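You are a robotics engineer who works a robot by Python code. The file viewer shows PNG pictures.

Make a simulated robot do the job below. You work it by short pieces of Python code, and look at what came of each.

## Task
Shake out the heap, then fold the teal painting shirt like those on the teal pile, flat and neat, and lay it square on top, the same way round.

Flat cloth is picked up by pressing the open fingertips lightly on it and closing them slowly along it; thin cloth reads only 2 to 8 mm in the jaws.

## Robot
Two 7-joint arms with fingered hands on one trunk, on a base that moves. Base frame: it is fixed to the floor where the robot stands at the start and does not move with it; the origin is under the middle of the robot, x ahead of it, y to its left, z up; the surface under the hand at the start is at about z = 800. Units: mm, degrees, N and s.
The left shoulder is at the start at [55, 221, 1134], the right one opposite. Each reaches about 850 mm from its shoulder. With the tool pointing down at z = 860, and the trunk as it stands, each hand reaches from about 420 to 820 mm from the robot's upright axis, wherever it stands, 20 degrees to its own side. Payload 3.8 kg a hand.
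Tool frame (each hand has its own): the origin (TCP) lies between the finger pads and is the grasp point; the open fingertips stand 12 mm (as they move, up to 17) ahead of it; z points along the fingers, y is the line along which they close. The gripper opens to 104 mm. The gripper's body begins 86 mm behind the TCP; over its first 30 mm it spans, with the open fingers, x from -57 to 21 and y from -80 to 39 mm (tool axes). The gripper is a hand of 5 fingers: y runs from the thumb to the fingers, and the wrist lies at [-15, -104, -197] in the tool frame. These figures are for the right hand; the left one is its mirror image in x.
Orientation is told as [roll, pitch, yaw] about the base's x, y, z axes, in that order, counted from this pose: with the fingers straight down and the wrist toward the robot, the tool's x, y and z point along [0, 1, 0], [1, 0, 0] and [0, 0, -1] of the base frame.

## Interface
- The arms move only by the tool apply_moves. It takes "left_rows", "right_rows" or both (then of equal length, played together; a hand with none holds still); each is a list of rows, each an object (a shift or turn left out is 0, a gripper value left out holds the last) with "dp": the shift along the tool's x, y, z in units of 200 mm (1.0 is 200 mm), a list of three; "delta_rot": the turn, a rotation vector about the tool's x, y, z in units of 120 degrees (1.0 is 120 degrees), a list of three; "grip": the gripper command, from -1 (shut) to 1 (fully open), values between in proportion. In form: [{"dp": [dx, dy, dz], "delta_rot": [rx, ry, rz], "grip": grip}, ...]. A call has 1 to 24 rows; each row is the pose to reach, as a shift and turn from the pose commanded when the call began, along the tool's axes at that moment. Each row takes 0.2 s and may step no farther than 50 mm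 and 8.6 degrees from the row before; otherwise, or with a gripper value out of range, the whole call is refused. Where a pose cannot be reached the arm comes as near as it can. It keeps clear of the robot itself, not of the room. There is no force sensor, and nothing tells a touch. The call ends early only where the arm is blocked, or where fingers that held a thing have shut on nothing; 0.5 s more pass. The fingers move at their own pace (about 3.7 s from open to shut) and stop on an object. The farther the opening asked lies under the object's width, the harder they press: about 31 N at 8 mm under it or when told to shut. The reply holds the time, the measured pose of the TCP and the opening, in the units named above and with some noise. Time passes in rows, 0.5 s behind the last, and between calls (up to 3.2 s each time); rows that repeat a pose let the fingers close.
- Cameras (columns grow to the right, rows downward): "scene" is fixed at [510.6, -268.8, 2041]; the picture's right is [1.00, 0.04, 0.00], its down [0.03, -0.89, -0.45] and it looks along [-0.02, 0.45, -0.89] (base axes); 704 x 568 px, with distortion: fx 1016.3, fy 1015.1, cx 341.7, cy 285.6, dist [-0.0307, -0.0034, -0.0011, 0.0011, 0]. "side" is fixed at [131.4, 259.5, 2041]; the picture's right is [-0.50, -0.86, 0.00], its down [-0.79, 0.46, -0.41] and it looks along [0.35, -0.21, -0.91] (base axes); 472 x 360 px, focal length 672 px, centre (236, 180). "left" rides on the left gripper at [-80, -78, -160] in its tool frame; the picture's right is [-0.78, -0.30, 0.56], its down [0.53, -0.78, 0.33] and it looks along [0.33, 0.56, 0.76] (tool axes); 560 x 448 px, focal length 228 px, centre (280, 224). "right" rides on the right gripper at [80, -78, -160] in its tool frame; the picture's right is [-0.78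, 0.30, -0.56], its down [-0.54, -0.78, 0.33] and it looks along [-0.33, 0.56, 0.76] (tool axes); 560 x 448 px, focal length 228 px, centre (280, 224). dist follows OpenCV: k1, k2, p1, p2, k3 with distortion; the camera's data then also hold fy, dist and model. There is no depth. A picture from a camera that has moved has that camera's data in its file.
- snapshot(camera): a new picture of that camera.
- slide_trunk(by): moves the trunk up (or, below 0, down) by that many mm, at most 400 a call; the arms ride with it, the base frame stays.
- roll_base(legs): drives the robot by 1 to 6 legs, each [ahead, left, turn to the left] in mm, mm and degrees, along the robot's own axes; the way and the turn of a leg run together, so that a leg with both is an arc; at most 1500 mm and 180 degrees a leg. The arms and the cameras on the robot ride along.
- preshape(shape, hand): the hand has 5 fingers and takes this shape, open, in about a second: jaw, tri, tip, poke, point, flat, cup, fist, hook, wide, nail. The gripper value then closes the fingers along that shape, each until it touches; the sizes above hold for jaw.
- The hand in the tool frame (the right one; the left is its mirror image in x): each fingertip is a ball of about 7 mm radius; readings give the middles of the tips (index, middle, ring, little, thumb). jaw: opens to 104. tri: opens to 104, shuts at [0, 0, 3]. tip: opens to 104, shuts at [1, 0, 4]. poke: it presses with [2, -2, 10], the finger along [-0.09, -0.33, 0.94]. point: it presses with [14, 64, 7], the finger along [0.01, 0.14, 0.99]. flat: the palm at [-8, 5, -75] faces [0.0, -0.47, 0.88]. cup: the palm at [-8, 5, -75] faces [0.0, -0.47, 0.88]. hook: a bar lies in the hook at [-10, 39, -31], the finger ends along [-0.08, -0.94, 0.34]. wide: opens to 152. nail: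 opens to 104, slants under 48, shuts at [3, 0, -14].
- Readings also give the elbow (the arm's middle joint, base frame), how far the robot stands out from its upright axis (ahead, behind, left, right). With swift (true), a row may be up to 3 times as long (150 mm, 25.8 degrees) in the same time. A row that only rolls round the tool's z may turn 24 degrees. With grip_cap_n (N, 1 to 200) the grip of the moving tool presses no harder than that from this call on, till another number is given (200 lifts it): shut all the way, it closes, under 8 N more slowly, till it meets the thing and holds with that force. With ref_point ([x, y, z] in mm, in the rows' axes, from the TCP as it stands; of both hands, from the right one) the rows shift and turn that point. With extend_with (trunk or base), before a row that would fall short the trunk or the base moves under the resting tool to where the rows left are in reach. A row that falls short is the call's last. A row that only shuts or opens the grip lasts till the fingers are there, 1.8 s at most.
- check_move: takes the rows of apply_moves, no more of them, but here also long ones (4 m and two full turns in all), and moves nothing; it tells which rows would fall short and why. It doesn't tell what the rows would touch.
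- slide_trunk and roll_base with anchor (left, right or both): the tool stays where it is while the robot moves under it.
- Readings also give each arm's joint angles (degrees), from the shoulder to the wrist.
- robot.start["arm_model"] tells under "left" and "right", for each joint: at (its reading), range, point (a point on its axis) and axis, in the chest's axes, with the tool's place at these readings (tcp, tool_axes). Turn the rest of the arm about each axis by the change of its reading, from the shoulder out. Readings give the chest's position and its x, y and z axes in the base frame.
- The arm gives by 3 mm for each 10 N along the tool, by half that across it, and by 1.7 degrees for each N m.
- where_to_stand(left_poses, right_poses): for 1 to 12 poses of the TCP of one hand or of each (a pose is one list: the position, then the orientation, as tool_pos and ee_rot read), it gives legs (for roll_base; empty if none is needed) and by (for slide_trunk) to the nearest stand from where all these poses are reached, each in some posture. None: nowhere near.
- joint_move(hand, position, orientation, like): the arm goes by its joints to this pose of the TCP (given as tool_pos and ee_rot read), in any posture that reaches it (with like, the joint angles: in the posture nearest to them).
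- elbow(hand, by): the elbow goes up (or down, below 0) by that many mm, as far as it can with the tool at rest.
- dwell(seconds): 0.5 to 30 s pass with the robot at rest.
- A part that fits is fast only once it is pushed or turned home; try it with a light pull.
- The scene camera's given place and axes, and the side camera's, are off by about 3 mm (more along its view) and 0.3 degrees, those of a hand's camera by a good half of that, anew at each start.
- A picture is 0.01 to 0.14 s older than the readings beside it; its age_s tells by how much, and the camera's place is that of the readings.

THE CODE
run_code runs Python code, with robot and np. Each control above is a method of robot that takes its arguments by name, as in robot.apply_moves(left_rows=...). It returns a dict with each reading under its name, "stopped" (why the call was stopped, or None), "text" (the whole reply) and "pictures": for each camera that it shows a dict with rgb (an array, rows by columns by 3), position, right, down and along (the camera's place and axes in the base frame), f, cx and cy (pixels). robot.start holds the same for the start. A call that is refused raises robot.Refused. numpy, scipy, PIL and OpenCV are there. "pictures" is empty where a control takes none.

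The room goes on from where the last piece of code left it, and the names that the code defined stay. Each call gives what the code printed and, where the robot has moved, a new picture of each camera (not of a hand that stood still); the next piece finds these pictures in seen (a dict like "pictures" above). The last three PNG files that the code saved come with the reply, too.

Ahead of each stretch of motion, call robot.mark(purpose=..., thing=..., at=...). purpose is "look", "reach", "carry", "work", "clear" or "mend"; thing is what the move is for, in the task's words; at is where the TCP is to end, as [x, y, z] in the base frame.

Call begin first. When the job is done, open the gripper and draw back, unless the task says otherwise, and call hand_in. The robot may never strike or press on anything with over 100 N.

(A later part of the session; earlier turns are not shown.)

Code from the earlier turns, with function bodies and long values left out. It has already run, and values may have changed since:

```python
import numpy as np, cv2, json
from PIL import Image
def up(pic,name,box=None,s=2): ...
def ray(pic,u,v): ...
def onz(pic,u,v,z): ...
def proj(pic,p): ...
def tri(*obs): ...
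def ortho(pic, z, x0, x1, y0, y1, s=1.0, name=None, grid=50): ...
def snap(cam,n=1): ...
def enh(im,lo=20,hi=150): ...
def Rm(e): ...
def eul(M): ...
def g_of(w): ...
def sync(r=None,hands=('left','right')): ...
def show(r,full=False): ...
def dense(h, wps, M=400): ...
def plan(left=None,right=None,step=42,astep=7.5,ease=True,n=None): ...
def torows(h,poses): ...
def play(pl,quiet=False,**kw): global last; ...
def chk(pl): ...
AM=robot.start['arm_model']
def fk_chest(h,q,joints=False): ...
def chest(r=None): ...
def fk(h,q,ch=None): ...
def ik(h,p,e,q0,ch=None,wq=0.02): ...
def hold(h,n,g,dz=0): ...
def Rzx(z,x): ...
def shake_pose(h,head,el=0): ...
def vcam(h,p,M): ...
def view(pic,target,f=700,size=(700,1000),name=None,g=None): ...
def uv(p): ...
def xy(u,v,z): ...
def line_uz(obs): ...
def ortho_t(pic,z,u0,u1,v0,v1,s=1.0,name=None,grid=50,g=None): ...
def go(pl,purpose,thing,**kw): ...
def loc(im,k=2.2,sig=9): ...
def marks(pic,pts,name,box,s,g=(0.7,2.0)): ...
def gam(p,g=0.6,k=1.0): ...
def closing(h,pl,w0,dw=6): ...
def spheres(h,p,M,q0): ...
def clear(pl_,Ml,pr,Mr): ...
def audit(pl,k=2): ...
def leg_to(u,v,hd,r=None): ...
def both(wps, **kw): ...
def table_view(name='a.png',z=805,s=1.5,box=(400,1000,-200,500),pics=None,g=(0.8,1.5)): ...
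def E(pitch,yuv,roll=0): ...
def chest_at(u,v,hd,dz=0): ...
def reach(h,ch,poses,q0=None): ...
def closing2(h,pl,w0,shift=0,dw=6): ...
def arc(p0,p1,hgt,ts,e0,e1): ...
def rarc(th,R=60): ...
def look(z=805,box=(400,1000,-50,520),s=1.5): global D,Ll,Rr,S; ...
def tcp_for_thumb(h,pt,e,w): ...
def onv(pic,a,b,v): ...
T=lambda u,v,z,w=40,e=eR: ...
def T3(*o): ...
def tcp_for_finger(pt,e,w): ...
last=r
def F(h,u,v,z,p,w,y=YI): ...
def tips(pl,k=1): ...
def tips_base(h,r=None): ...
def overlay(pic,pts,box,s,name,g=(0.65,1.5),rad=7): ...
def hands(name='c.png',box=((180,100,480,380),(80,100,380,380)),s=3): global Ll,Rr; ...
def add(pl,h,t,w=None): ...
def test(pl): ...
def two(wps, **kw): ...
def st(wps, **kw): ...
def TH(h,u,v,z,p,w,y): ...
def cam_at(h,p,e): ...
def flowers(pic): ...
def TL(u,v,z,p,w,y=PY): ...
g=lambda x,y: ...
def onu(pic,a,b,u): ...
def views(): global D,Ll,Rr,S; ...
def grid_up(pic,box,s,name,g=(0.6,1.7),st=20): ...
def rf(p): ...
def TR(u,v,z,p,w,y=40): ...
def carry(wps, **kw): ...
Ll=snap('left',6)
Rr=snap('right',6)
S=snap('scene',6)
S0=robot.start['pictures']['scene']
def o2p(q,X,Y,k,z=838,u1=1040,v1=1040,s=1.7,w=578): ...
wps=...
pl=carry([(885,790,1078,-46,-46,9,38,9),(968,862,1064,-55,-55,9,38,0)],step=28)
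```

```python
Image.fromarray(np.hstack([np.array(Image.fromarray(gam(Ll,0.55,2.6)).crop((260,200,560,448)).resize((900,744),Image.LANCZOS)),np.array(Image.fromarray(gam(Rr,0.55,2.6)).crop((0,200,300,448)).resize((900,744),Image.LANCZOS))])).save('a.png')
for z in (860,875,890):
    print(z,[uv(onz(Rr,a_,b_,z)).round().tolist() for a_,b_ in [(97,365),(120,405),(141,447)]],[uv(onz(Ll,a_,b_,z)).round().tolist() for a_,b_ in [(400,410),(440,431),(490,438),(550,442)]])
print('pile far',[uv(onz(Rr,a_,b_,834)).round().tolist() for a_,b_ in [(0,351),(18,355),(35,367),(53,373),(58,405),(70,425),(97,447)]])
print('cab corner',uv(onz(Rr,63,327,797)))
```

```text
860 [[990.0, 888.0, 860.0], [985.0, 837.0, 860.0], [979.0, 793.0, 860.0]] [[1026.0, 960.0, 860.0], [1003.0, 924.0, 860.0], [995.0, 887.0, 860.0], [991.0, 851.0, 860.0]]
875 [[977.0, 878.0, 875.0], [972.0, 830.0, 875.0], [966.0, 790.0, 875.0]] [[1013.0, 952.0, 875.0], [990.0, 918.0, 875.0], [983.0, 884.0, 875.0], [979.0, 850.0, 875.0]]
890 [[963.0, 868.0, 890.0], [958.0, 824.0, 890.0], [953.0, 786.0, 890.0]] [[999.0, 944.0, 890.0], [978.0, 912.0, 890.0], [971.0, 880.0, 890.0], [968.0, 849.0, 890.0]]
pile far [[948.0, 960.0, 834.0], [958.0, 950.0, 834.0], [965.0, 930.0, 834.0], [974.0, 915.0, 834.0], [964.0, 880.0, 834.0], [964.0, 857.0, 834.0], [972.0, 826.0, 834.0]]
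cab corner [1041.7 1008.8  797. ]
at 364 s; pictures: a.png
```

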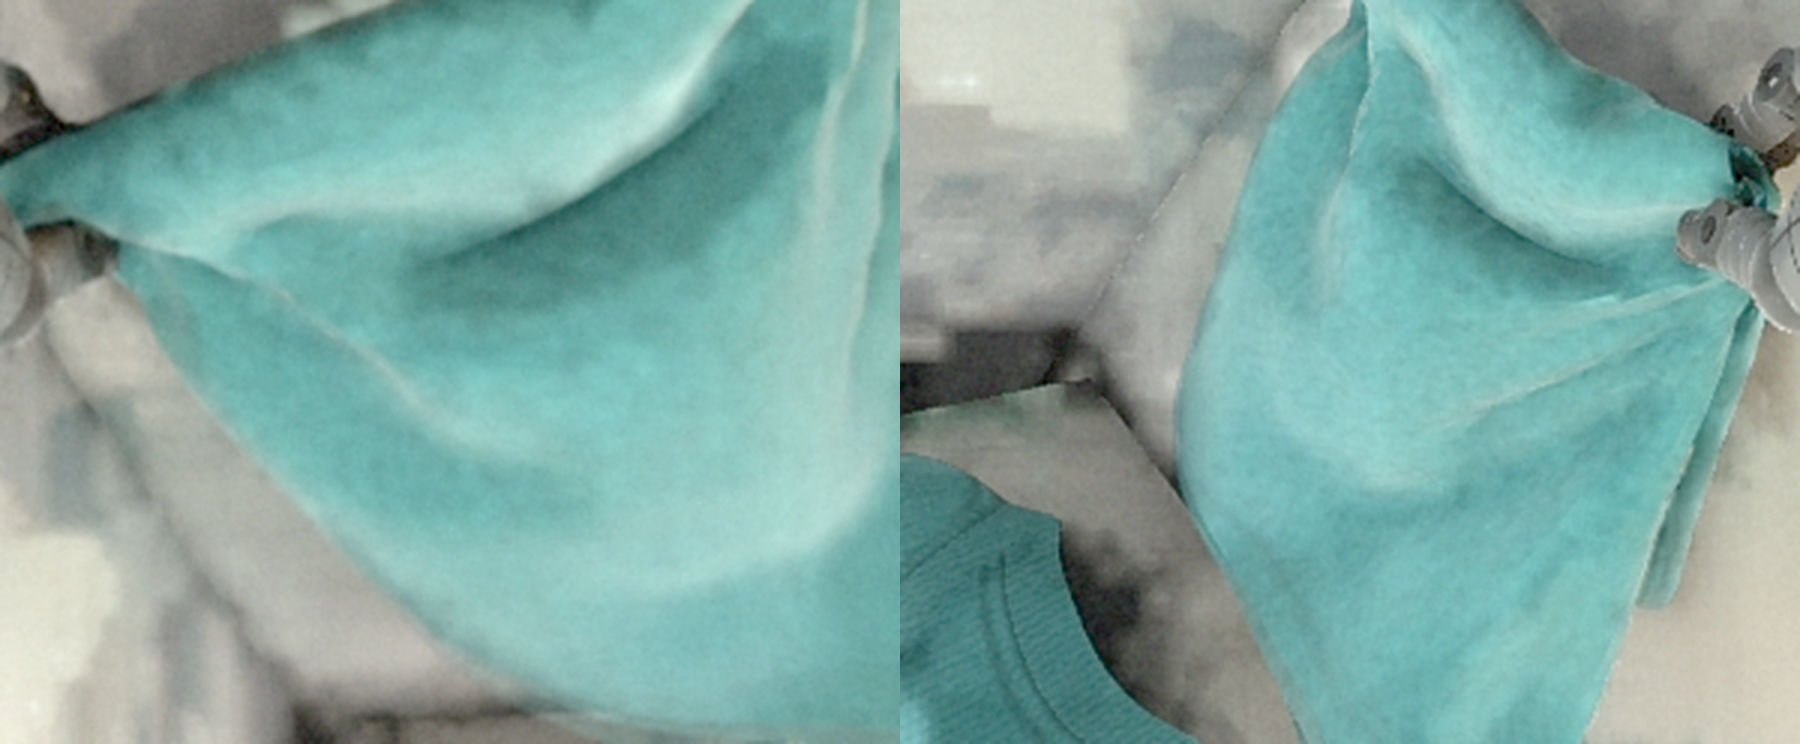

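```python
pl=carry([(u_,862,z_,-55,-55,9,38,0) for u_,z_ in [(970,1037),(955,1016),(915,995),(865,965),(820,924),(790,887)]],step=23)
print(len(pl['left']))
r=go(pl,'carry','teal painting shirt')
for hh in('left','right'): print(hh,uv(last[hh+'_tool_pos']),uv(last[hh+'_elbow']))
views()
grid_up(S,(540,0,704,200),6,'a.png')
```

```text
13
["left joints allow a turn about the tool's z of: [290.0, -40.0]", "right joints allow a turn about the tool's z of: [140.0, -330.0]"]
t 366.9 stopped None
  left [942.9, 788.2, 889.8] [-0.1, -54.9, -1.1] w 0.0 err [-1.3 -0.2  0.8] q [25.2, 27.7, -14.8, 90.0, -1.4, -8.4, 31.6] elb [394.1, 823.9, 892.0]
  right [913.7, 631.2, 884.9] [-0.1, -54.9, 28.0] w 0.0 err [ 0.  -0.6 -0.1] q [87.7, 15.2, -113.9, 84.9, 150.2, 59.6, -56.5] elb [655.2, 231.9, 1067.8]
left [790.1 941.3 889.8] [243.5 880.2 892. ]
right [788.8 781.7 884.9] [ 604.4  343.2 1067.8]
at 367 s; pictures: scene, right, left, side, b.png, a.png
```

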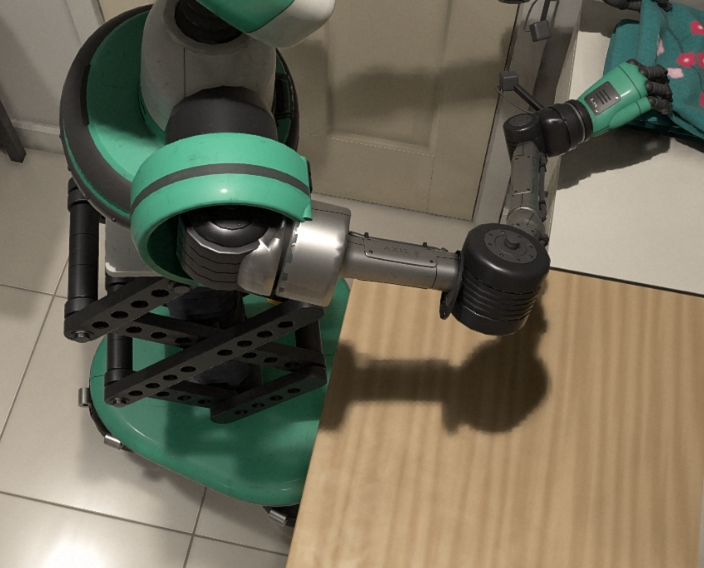

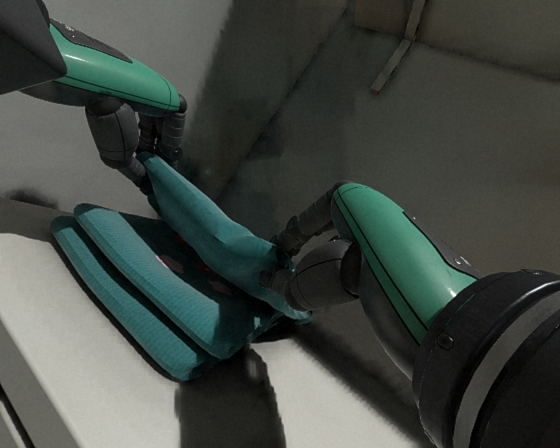

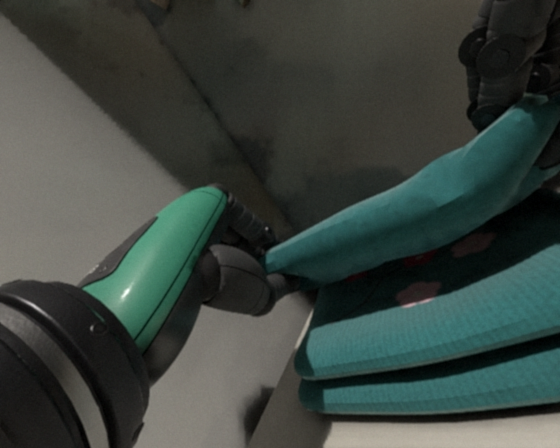

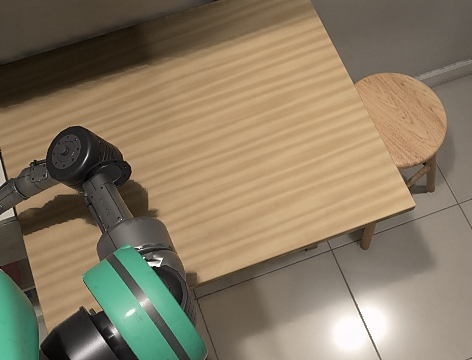

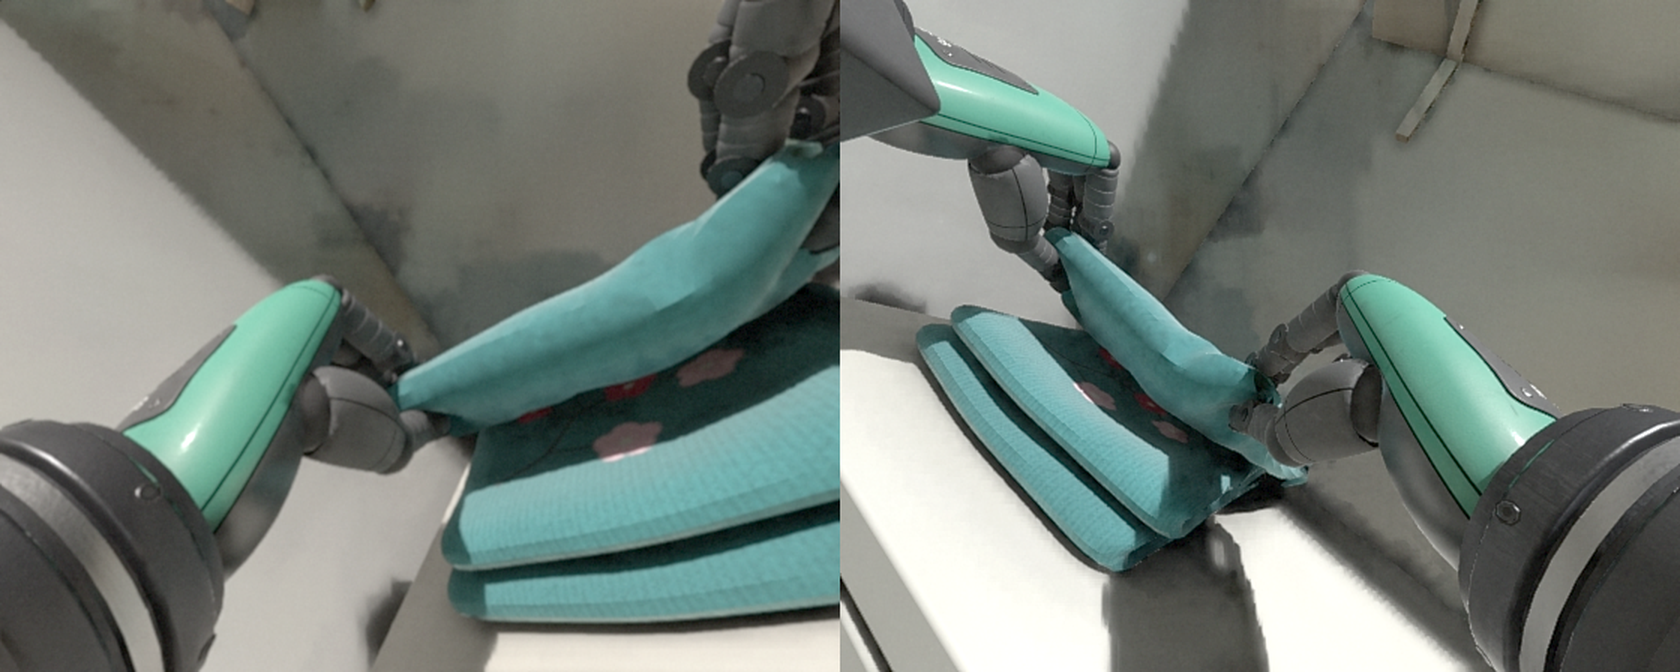

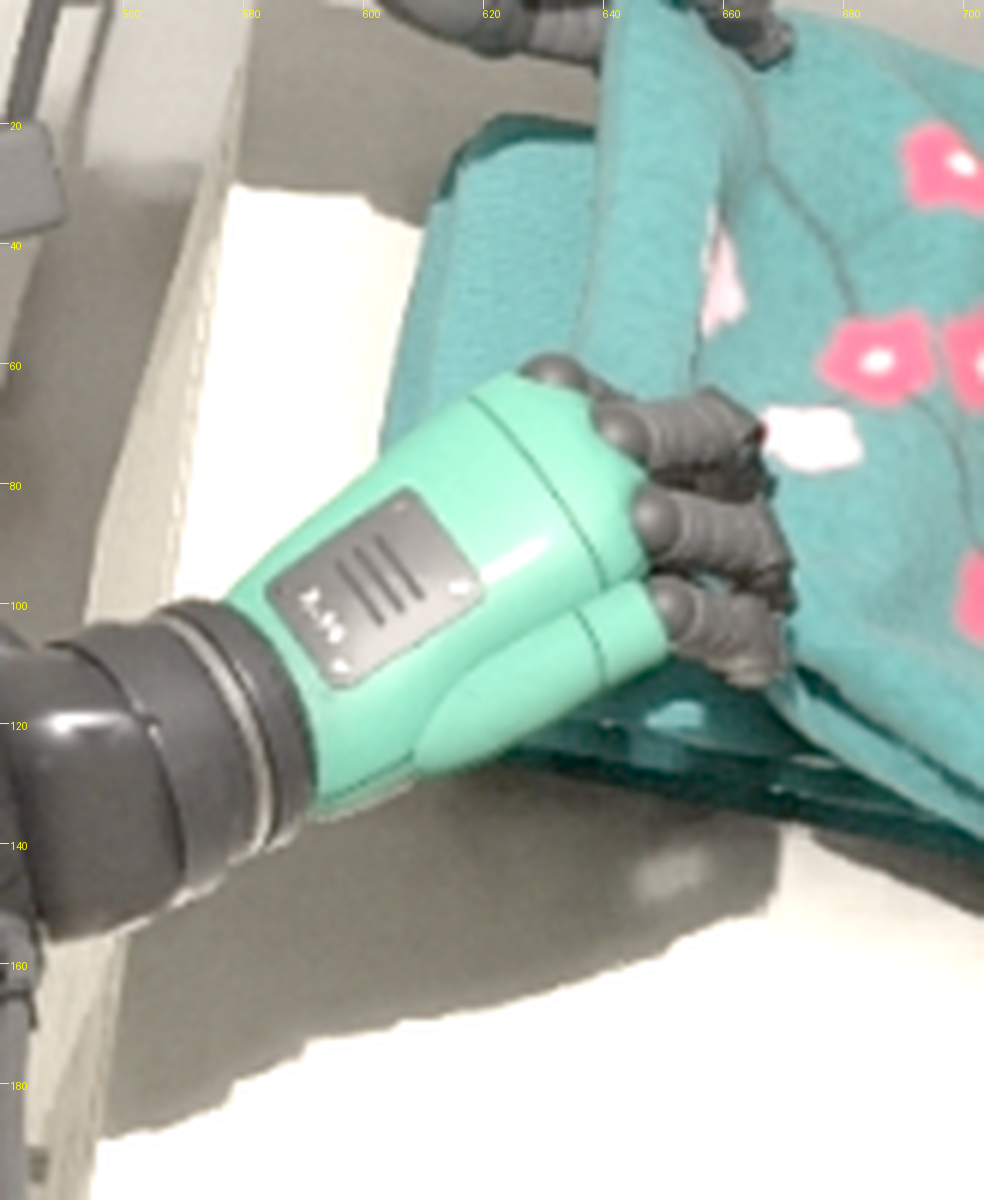

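```python
ims=[ortho_t(S0,838,690,900,720,1020,2.6,None,20,(0.7,1.6)),ortho_t(S,860,690,900,720,1020,2.6,None,20,(0.7,1.6))]
Image.fromarray(np.hstack(ims)).save('a.png')
Image.fromarray(np.hstack([np.array(Image.fromarray(gam(Ll,0.55,2.0)).crop((240,150,560,448)).resize((960,894),Image.LANCZOS)),np.array(Image.fromarray(gam(Rr,0.55,2.0)).crop((30,110,350,408)).resize((960,894),Image.LANCZOS))])).save('c.png')
print(uv(Ll['position']),uv(Rr['position']))
for z in (835,845,855):
    print(z,[uv(onz(Rr,a_,b_,z)).round().tolist() for a_,b_ in [(312,318),(300,321),(285,313),(262,298)]])
print('pile corners L',T3((Ll,296,365),(Rr,76,208)),T3((Ll,299,400),(Rr,52,223)))
print('flower',T3((Ll,418,294),(Rr,169,264)))
```

```text
[629.7 835.2 919.5] [601.7 735.9 913.3]
835 [[942.0, 732.0, 835.0], [891.0, 742.0, 835.0], [877.0, 760.0, 835.0], [864.0, 790.0, 835.0]]
845 [[899.0, 732.0, 845.0], [854.0, 741.0, 845.0], [842.0, 757.0, 845.0], [831.0, 784.0, 845.0]]
855 [[855.0, 733.0, 855.0], [817.0, 740.0, 855.0], [806.0, 754.0, 855.0], [797.0, 776.0, 855.0]]
pile corners L (array([757.3, 963.5, 823.5]), [3.8, 3.8]) (array([761.8, 986.6, 791.7]), [2.8, 2.8])
flower (array([785.5, 864.3, 830.1]), [2.6, 2.6])
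at 367 s; pictures: a.png, c.png
```

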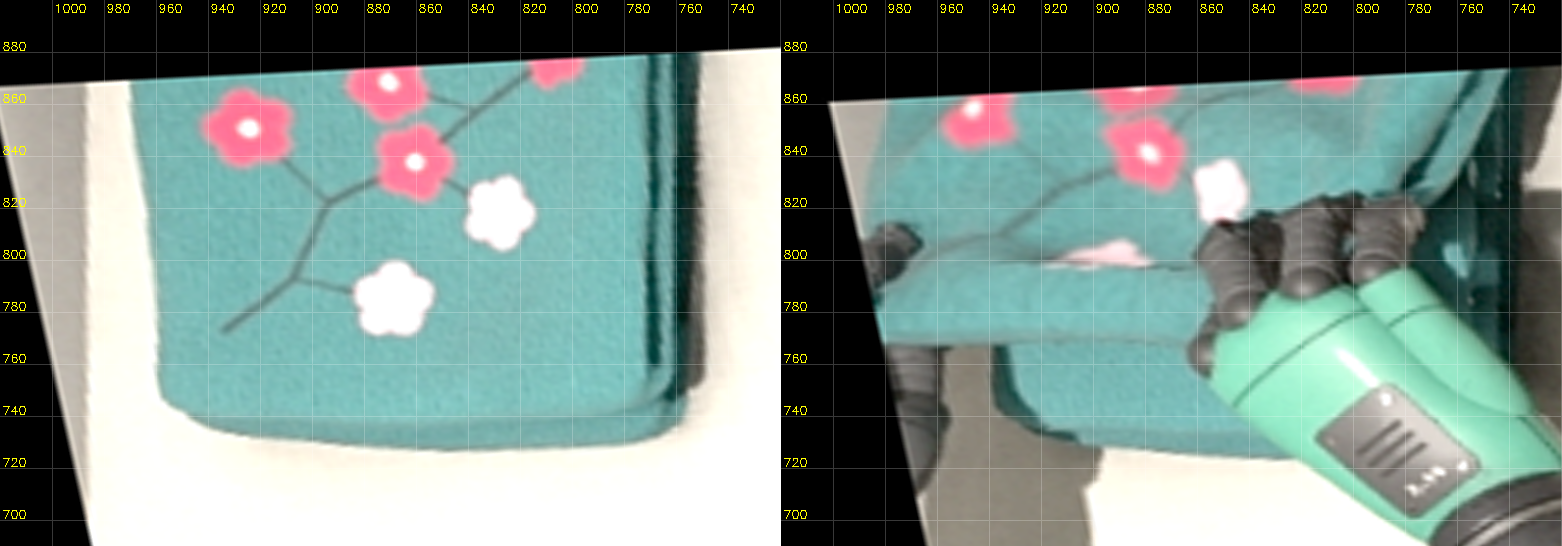

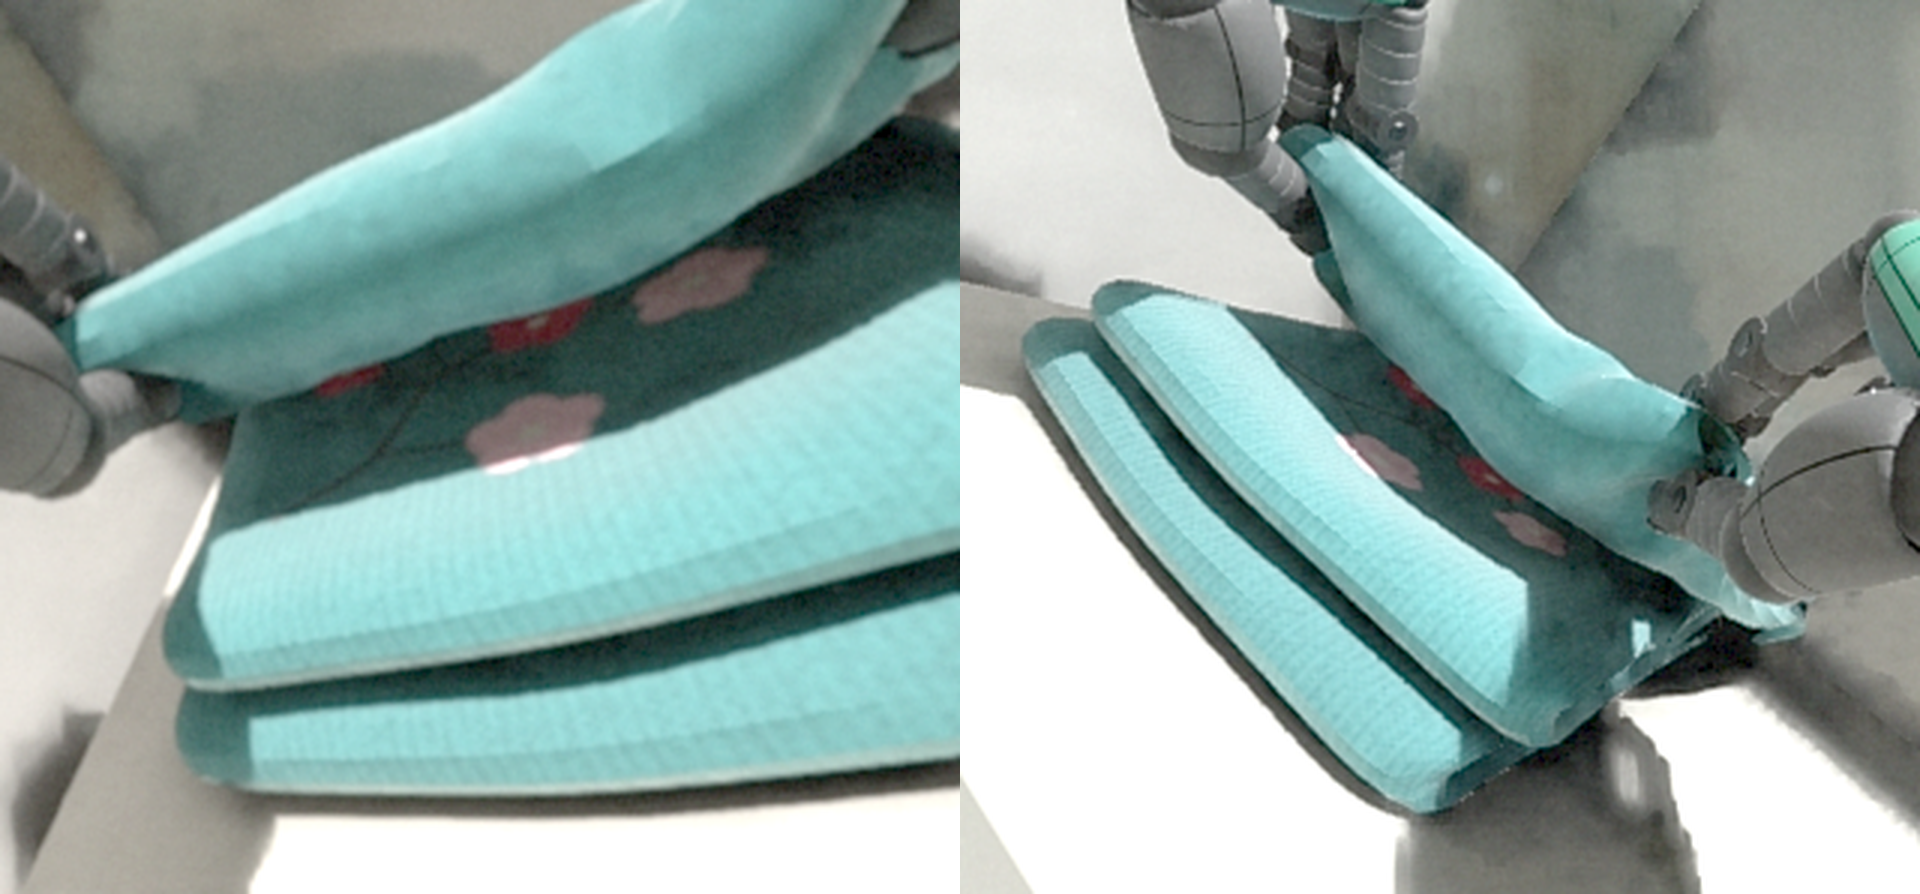

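```python
Ll=snap('left',6);Rr=snap('right',6)
def gu(pic,box,s,name,g=(0.5,2.6)):
    q=dict(pic);q['rgb']=gam(pic,*g);im=Image.fromarray(q['rgb']).crop(box).resize(((box[2]-box[0])*s,(box[3]-box[1])*s),Image.BICUBIC)
    from PIL import ImageDraw
    d=ImageDraw.Draw(im)
    for X in range((box[0]//10+1)*10,box[2],10): d.line([((X-box[0]+.5)*s,0),((X-box[0]+.5)*s,8)],fill='yellow');d.text(((X-box[0])*s,10),str(X),fill='yellow')
    for Y in range((box[1]//10+1)*10,box[3],10): d.line([(0,(Y-box[1]+.5)*s),(8,(Y-box[1]+.5)*s)],fill='yellow');d.text((10,(Y-box[1])*s),str(Y),fill='yellow')
    if name: im.save(name)
    return np.array(im)
Image.fromarray(np.hstack([gu(Ll,(255,230,375,330),7,None),gu(Rr,(115,140,235,240),7,None)])).save('a.png')
gu(Rr,(210,230,340,370),8,'c.png')
for z in (835,845,855,865):
    print(z,[uv(onz(Ll,a_,b_,z)).round().tolist() for a_,b_ in [(299,289),(305,290),(318,288)]])
print('pile left edge',[uv(onz(Ll,a_,b_,830)).round().tolist() for a_,b_ in [(318,290),(312,315),(303,342)]])
```

```text
835 [[895.0, 1012.0, 835.0], [880.0, 995.0, 835.0], [867.0, 970.0, 835.0]]
845 [[863.0, 991.0, 845.0], [851.0, 976.0, 845.0], [839.0, 954.0, 845.0]]
855 [[832.0, 970.0, 855.0], [821.0, 957.0, 855.0], [811.0, 938.0, 855.0]]
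865 [[801.0, 949.0, 865.0], [791.0, 938.0, 865.0], [783.0, 922.0, 865.0]]
pile left edge [[875.0, 976.0, 830.0], [819.0, 966.0, 830.0], [780.0, 961.0, 830.0]]
at 367 s; pictures: a.png, c.png
```

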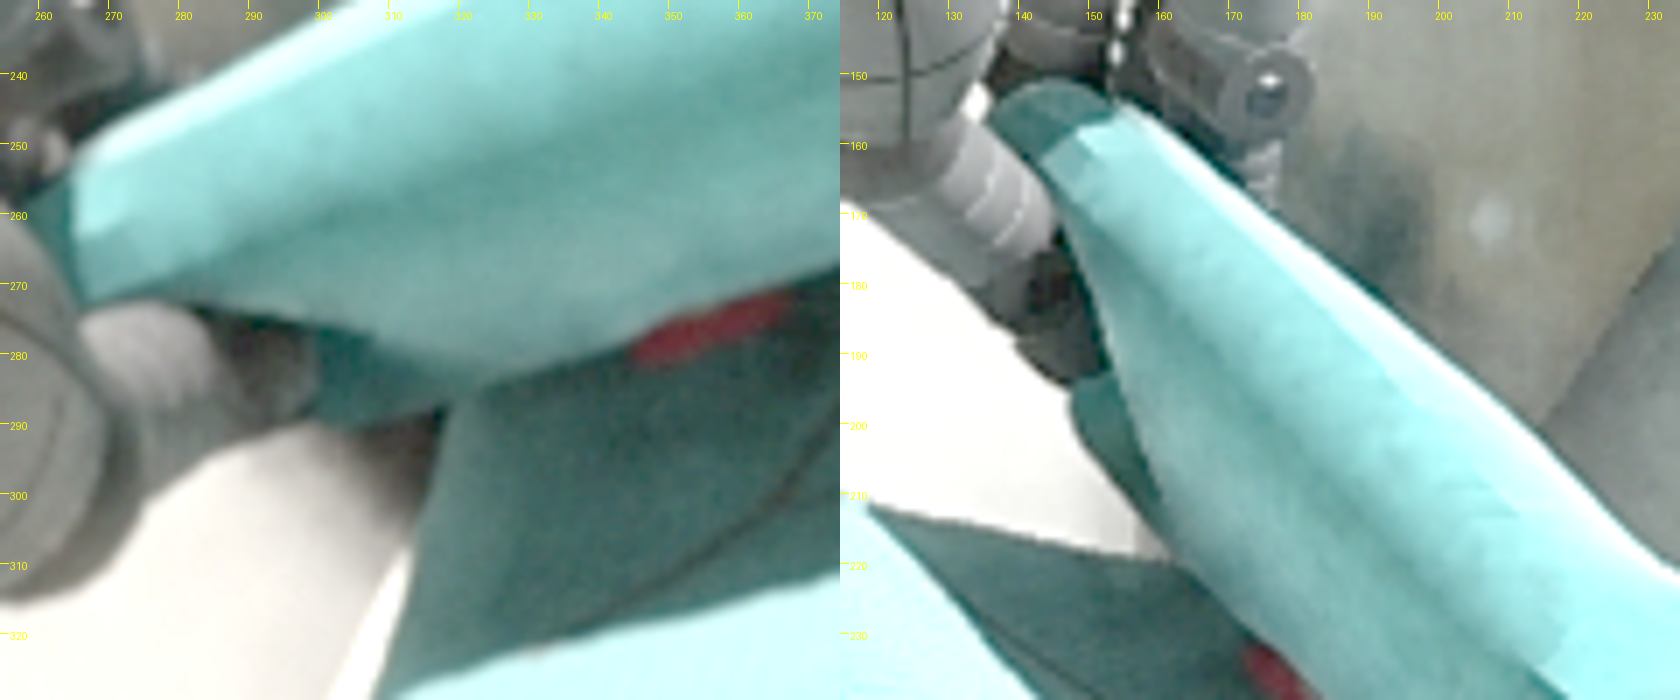

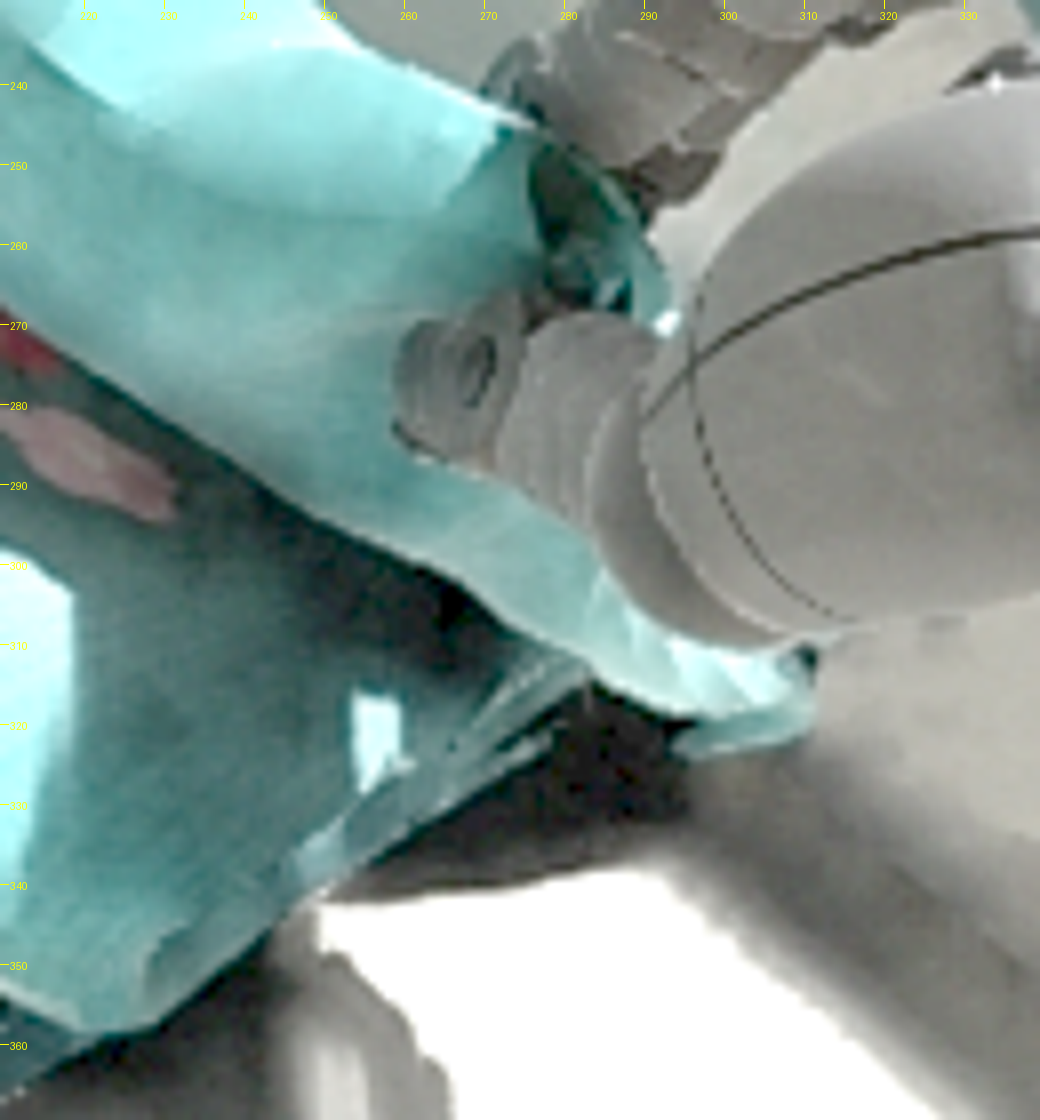

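```python
pl=carry([(781,877,884,-55,-55,9,38,4)],step=6,astep=1.5)
print(len(pl['left']))
r=go(pl,'carry','teal painting shirt')
for hh in('left','right'): print(hh,uv(last[hh+'_tool_pos']),uv(last[hh+'_elbow']))
S1=S
views()
ims=[ortho_t(S1,860,690,900,720,1020,2.6,None,20,(0.7,1.6)),ortho_t(S,860,690,900,720,1020,2.6,None,20,(0.7,1.6))]
Image.fromarray(np.hstack(ims)).save('a.png')
gu(Rr,(210,230,340,370),8,'c.png')
```

```text
5
["left joints allow a turn about the tool's z of: [300.0, -30.0]", "right joints allow a turn about the tool's z of: [130.0, -320.0]"]
t 368.4 stopped None
  left [931.8, 805.0, 886.5] [-0.3, -54.9, 3.0] w 0.0 err [-0.6 -0.7  0.5] q [21.6, 24.4, -9.8, 92.3, -4.6, -10.1, 30.5] elb [382.0, 810.0, 879.9]
  right [912.7, 647.0, 881.9] [-0.2, -54.7, 31.7] w 0.0 err [-0.3 -0.2 -0.1] q [87.5, 13.9, -113.9, 82.3, 147.8, 55.3, -54.4] elb [655.0, 239.0, 1066.9]
left [776.2 955.9 886.5] [234.  864.4 879.9]
right [785.1 797.  881.9] [ 602.9  350.2 1066.9]
at 368 s; pictures: scene, right, left, side, b.png, a.png, c.png
```

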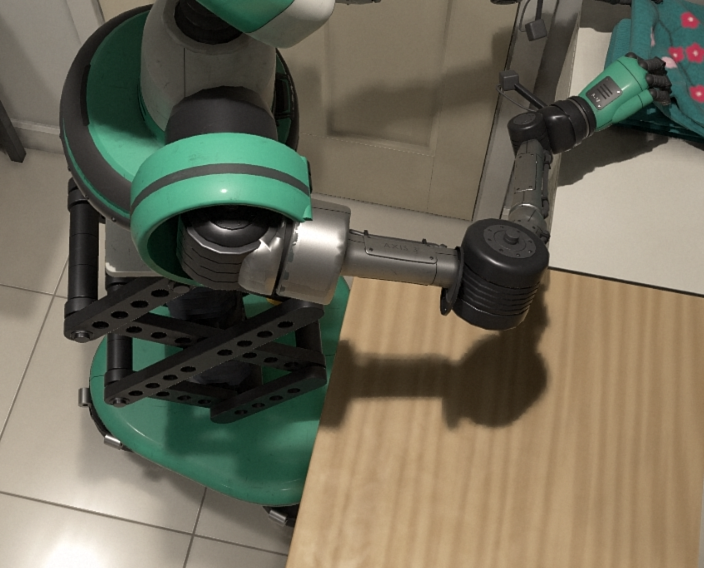

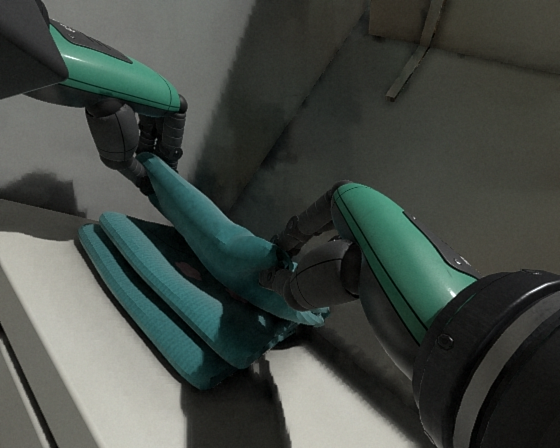

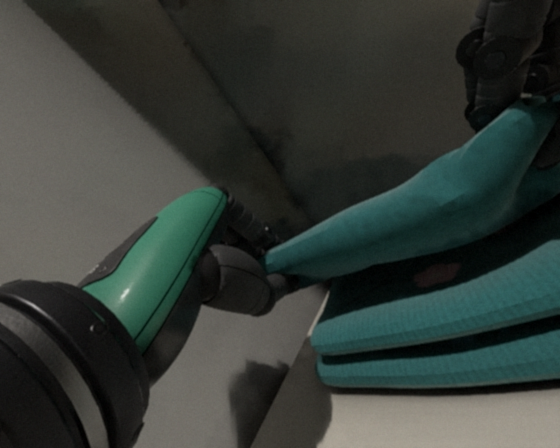

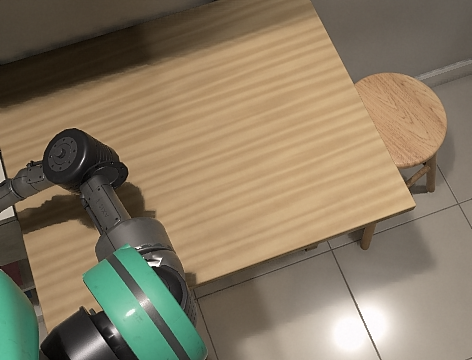

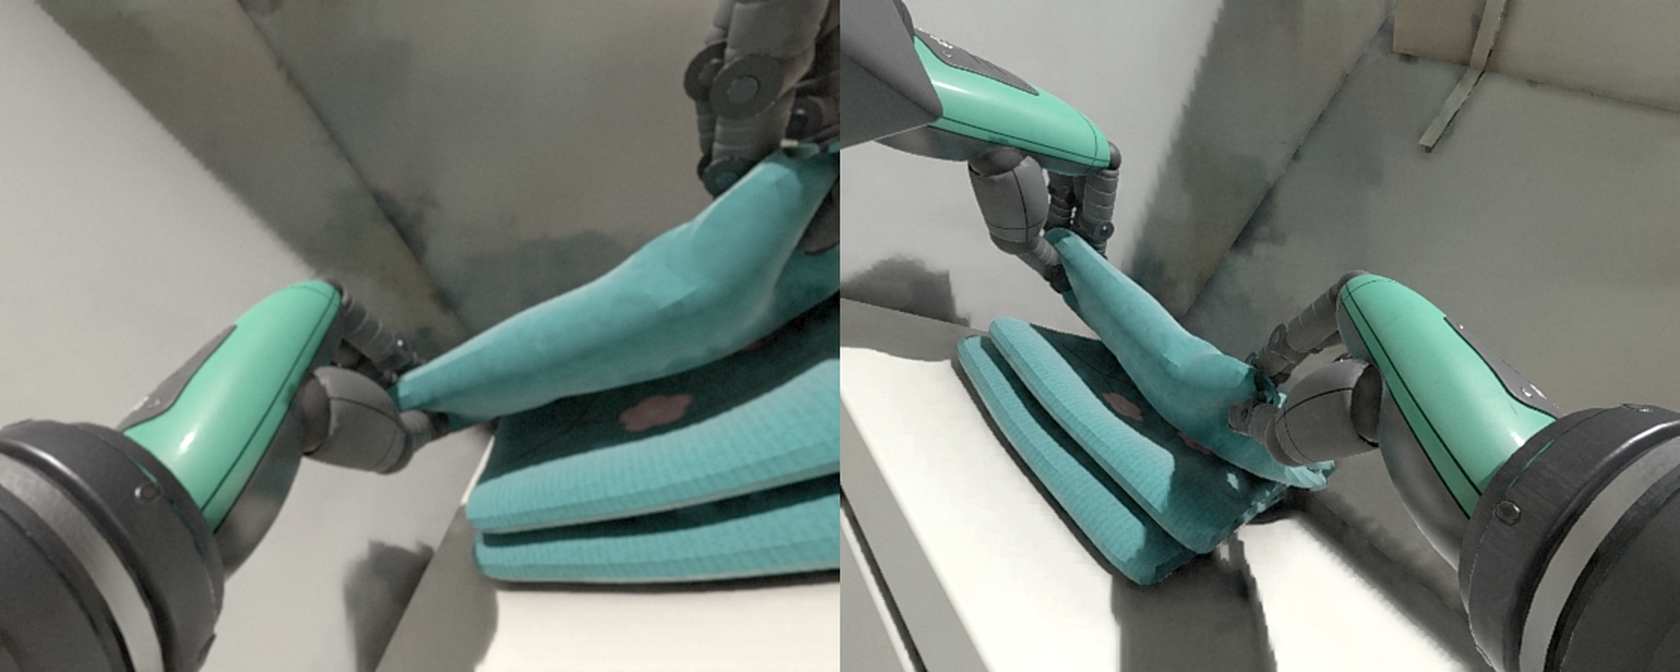

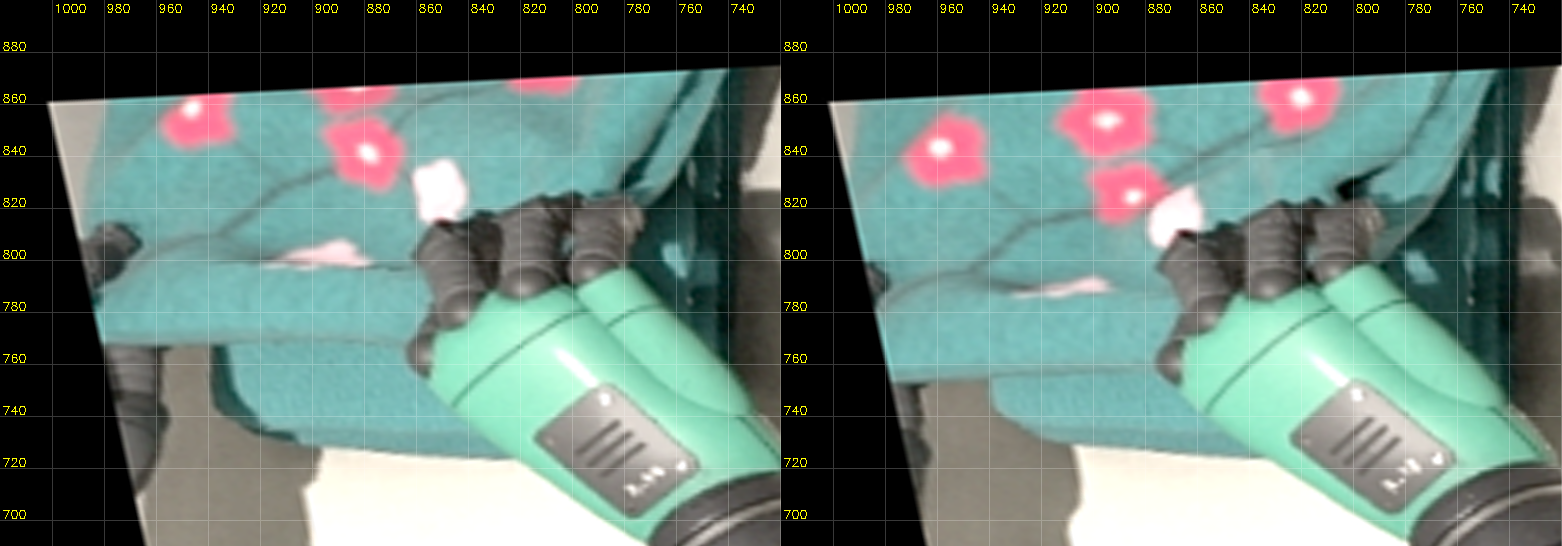

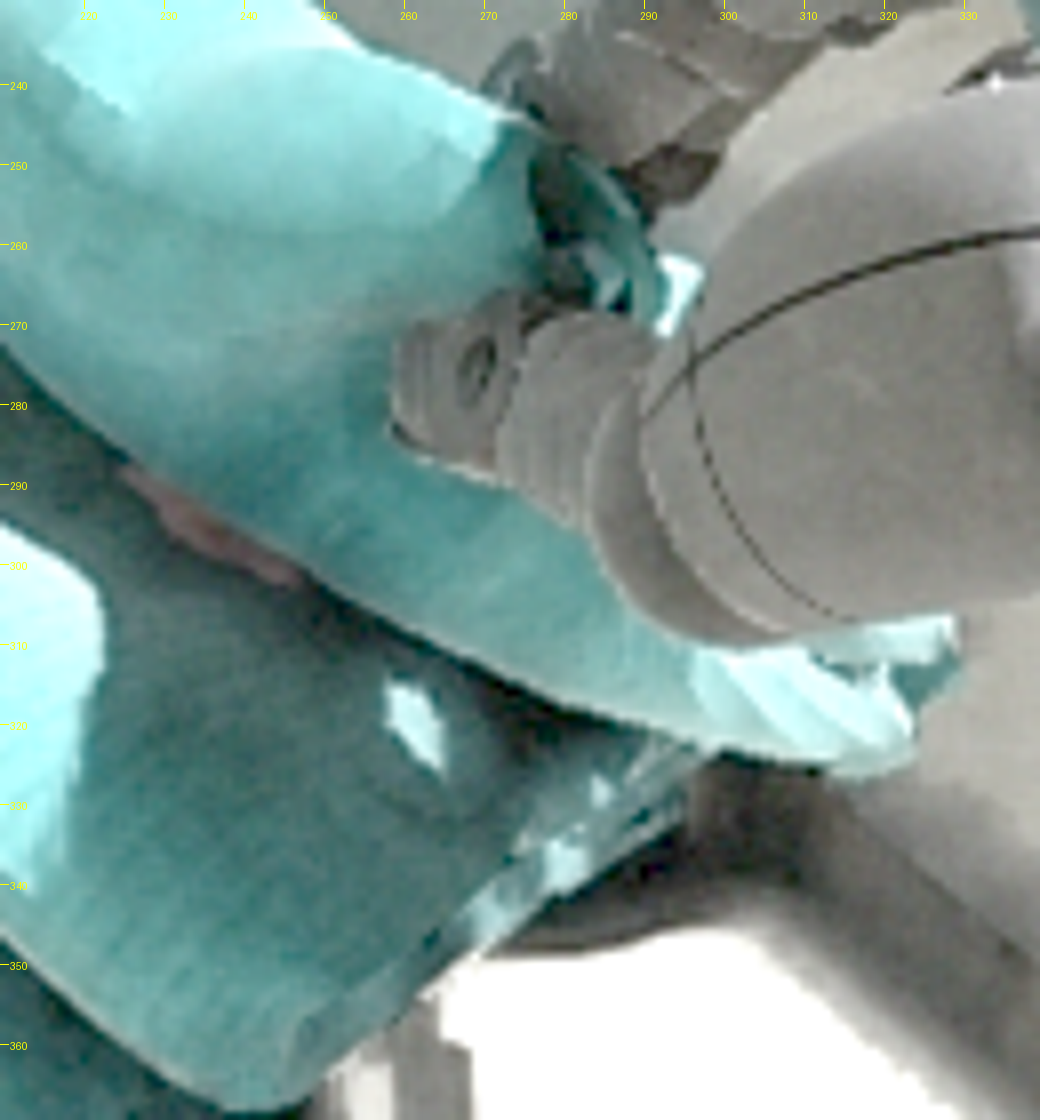

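```python
for z in (835,845,855):
    print(z,[uv(onz(Rr,a_,b_,z)).round().tolist() for a_,b_ in [(329,309),(323,323),(314,326),(297,323),(270,314)]])
print('pile right edge',[uv(onz(Rr,a_,b_,828)).round().tolist() for a_,b_ in [(297,324),(275,338),(250,358)]])
Image.fromarray(np.hstack([gu(S0,(600,0,704,150),6,None,(0.7,1.5)),gu(S,(600,0,704,150),6,None,(0.7,1.5))])).save('a.png')
```

```text
835 [[1077.0, 747.0, 835.0], [947.0, 741.0, 835.0], [902.0, 748.0, 835.0], [865.0, 763.0, 835.0], [828.0, 786.0, 835.0]]
845 [[1014.0, 746.0, 845.0], [902.0, 741.0, 845.0], [863.0, 747.0, 845.0], [830.0, 760.0, 845.0], [798.0, 780.0, 845.0]]
855 [[952.0, 745.0, 855.0], [856.0, 741.0, 855.0], [823.0, 746.0, 855.0], [795.0, 757.0, 855.0], [768.0, 774.0, 855.0]]
pile right edge [[886.0, 764.0, 828.0], [810.0, 766.0, 828.0], [756.0, 766.0, 828.0]]
at 368 s; pictures: a.png
```

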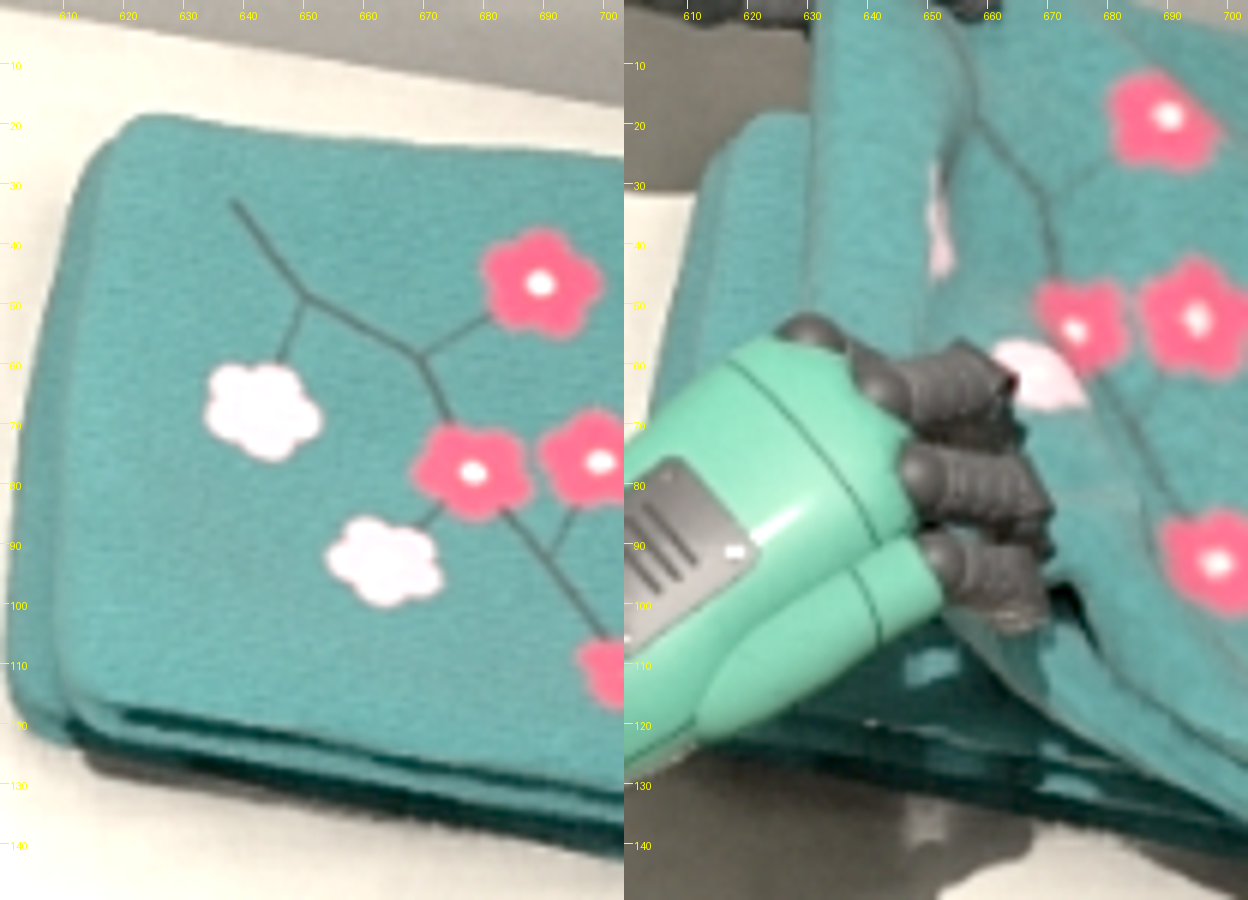

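```python
pl=carry([(775,868,871,-55,-55,9,38,2),(770,863,861,-56,-56,9,38,0.5)],step=7,astep=1.5)
print(len(pl['left']))
r=go(pl,'carry','teal painting shirt')
for hh in('left','right'): print(hh,uv(last[hh+'_tool_pos']),uv(last[hh+'_elbow']))
S1=S
views()
ims=[ortho_t(S0,838,690,900,720,1020,2.6,None,20,(0.7,1.6)),ortho_t(S,860,690,900,720,1020,2.6,None,20,(0.7,1.6))]
Image.fromarray(np.hstack(ims)).save('a.png')
Image.fromarray(np.hstack([np.array(Image.fromarray(gam(Ll,0.55,2.0)).crop((240,100,560,398)).resize((960,894),Image.LANCZOS)),np.array(Image.fromarray(gam(Rr,0.55,2.0)).crop((30,110,350,408)).resize((960,894),Image.LANCZOS))])).save('c.png')
```

```text
6
["left joints allow a turn about the tool's z of: [290.0, -40.0]", "right joints allow a turn about the tool's z of: [140.0, -110.0]"]
t 370.0 stopped None
  left [923.4, 792.8, 863.9] [-0.4, -56.0, -0.2] w 0.0 err [-0.6 -0.3  0.9] q [19.5, 24.8, -10.8, 90.3, -4.1, -3.8, 30.4] elb [372.0, 810.2, 878.0]
  right [894.2, 635.8, 859.3] [-0.3, -55.9, 28.5] w 0.0 err [-0.7 -0.3  0.3] q [83.6, 14.0, -114.4, 84.1, 145.9, 62.4, -55.5] elb [649.0, 236.9, 1048.0]
left [770.1 942.4 863.9] [224.2 862.9 878. ]
right [768.8 782.8 859.3] [ 597.4  347.  1048. ]
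at 372 s; pictures: scene, right, left, side, b.png, a.png, c.png
```

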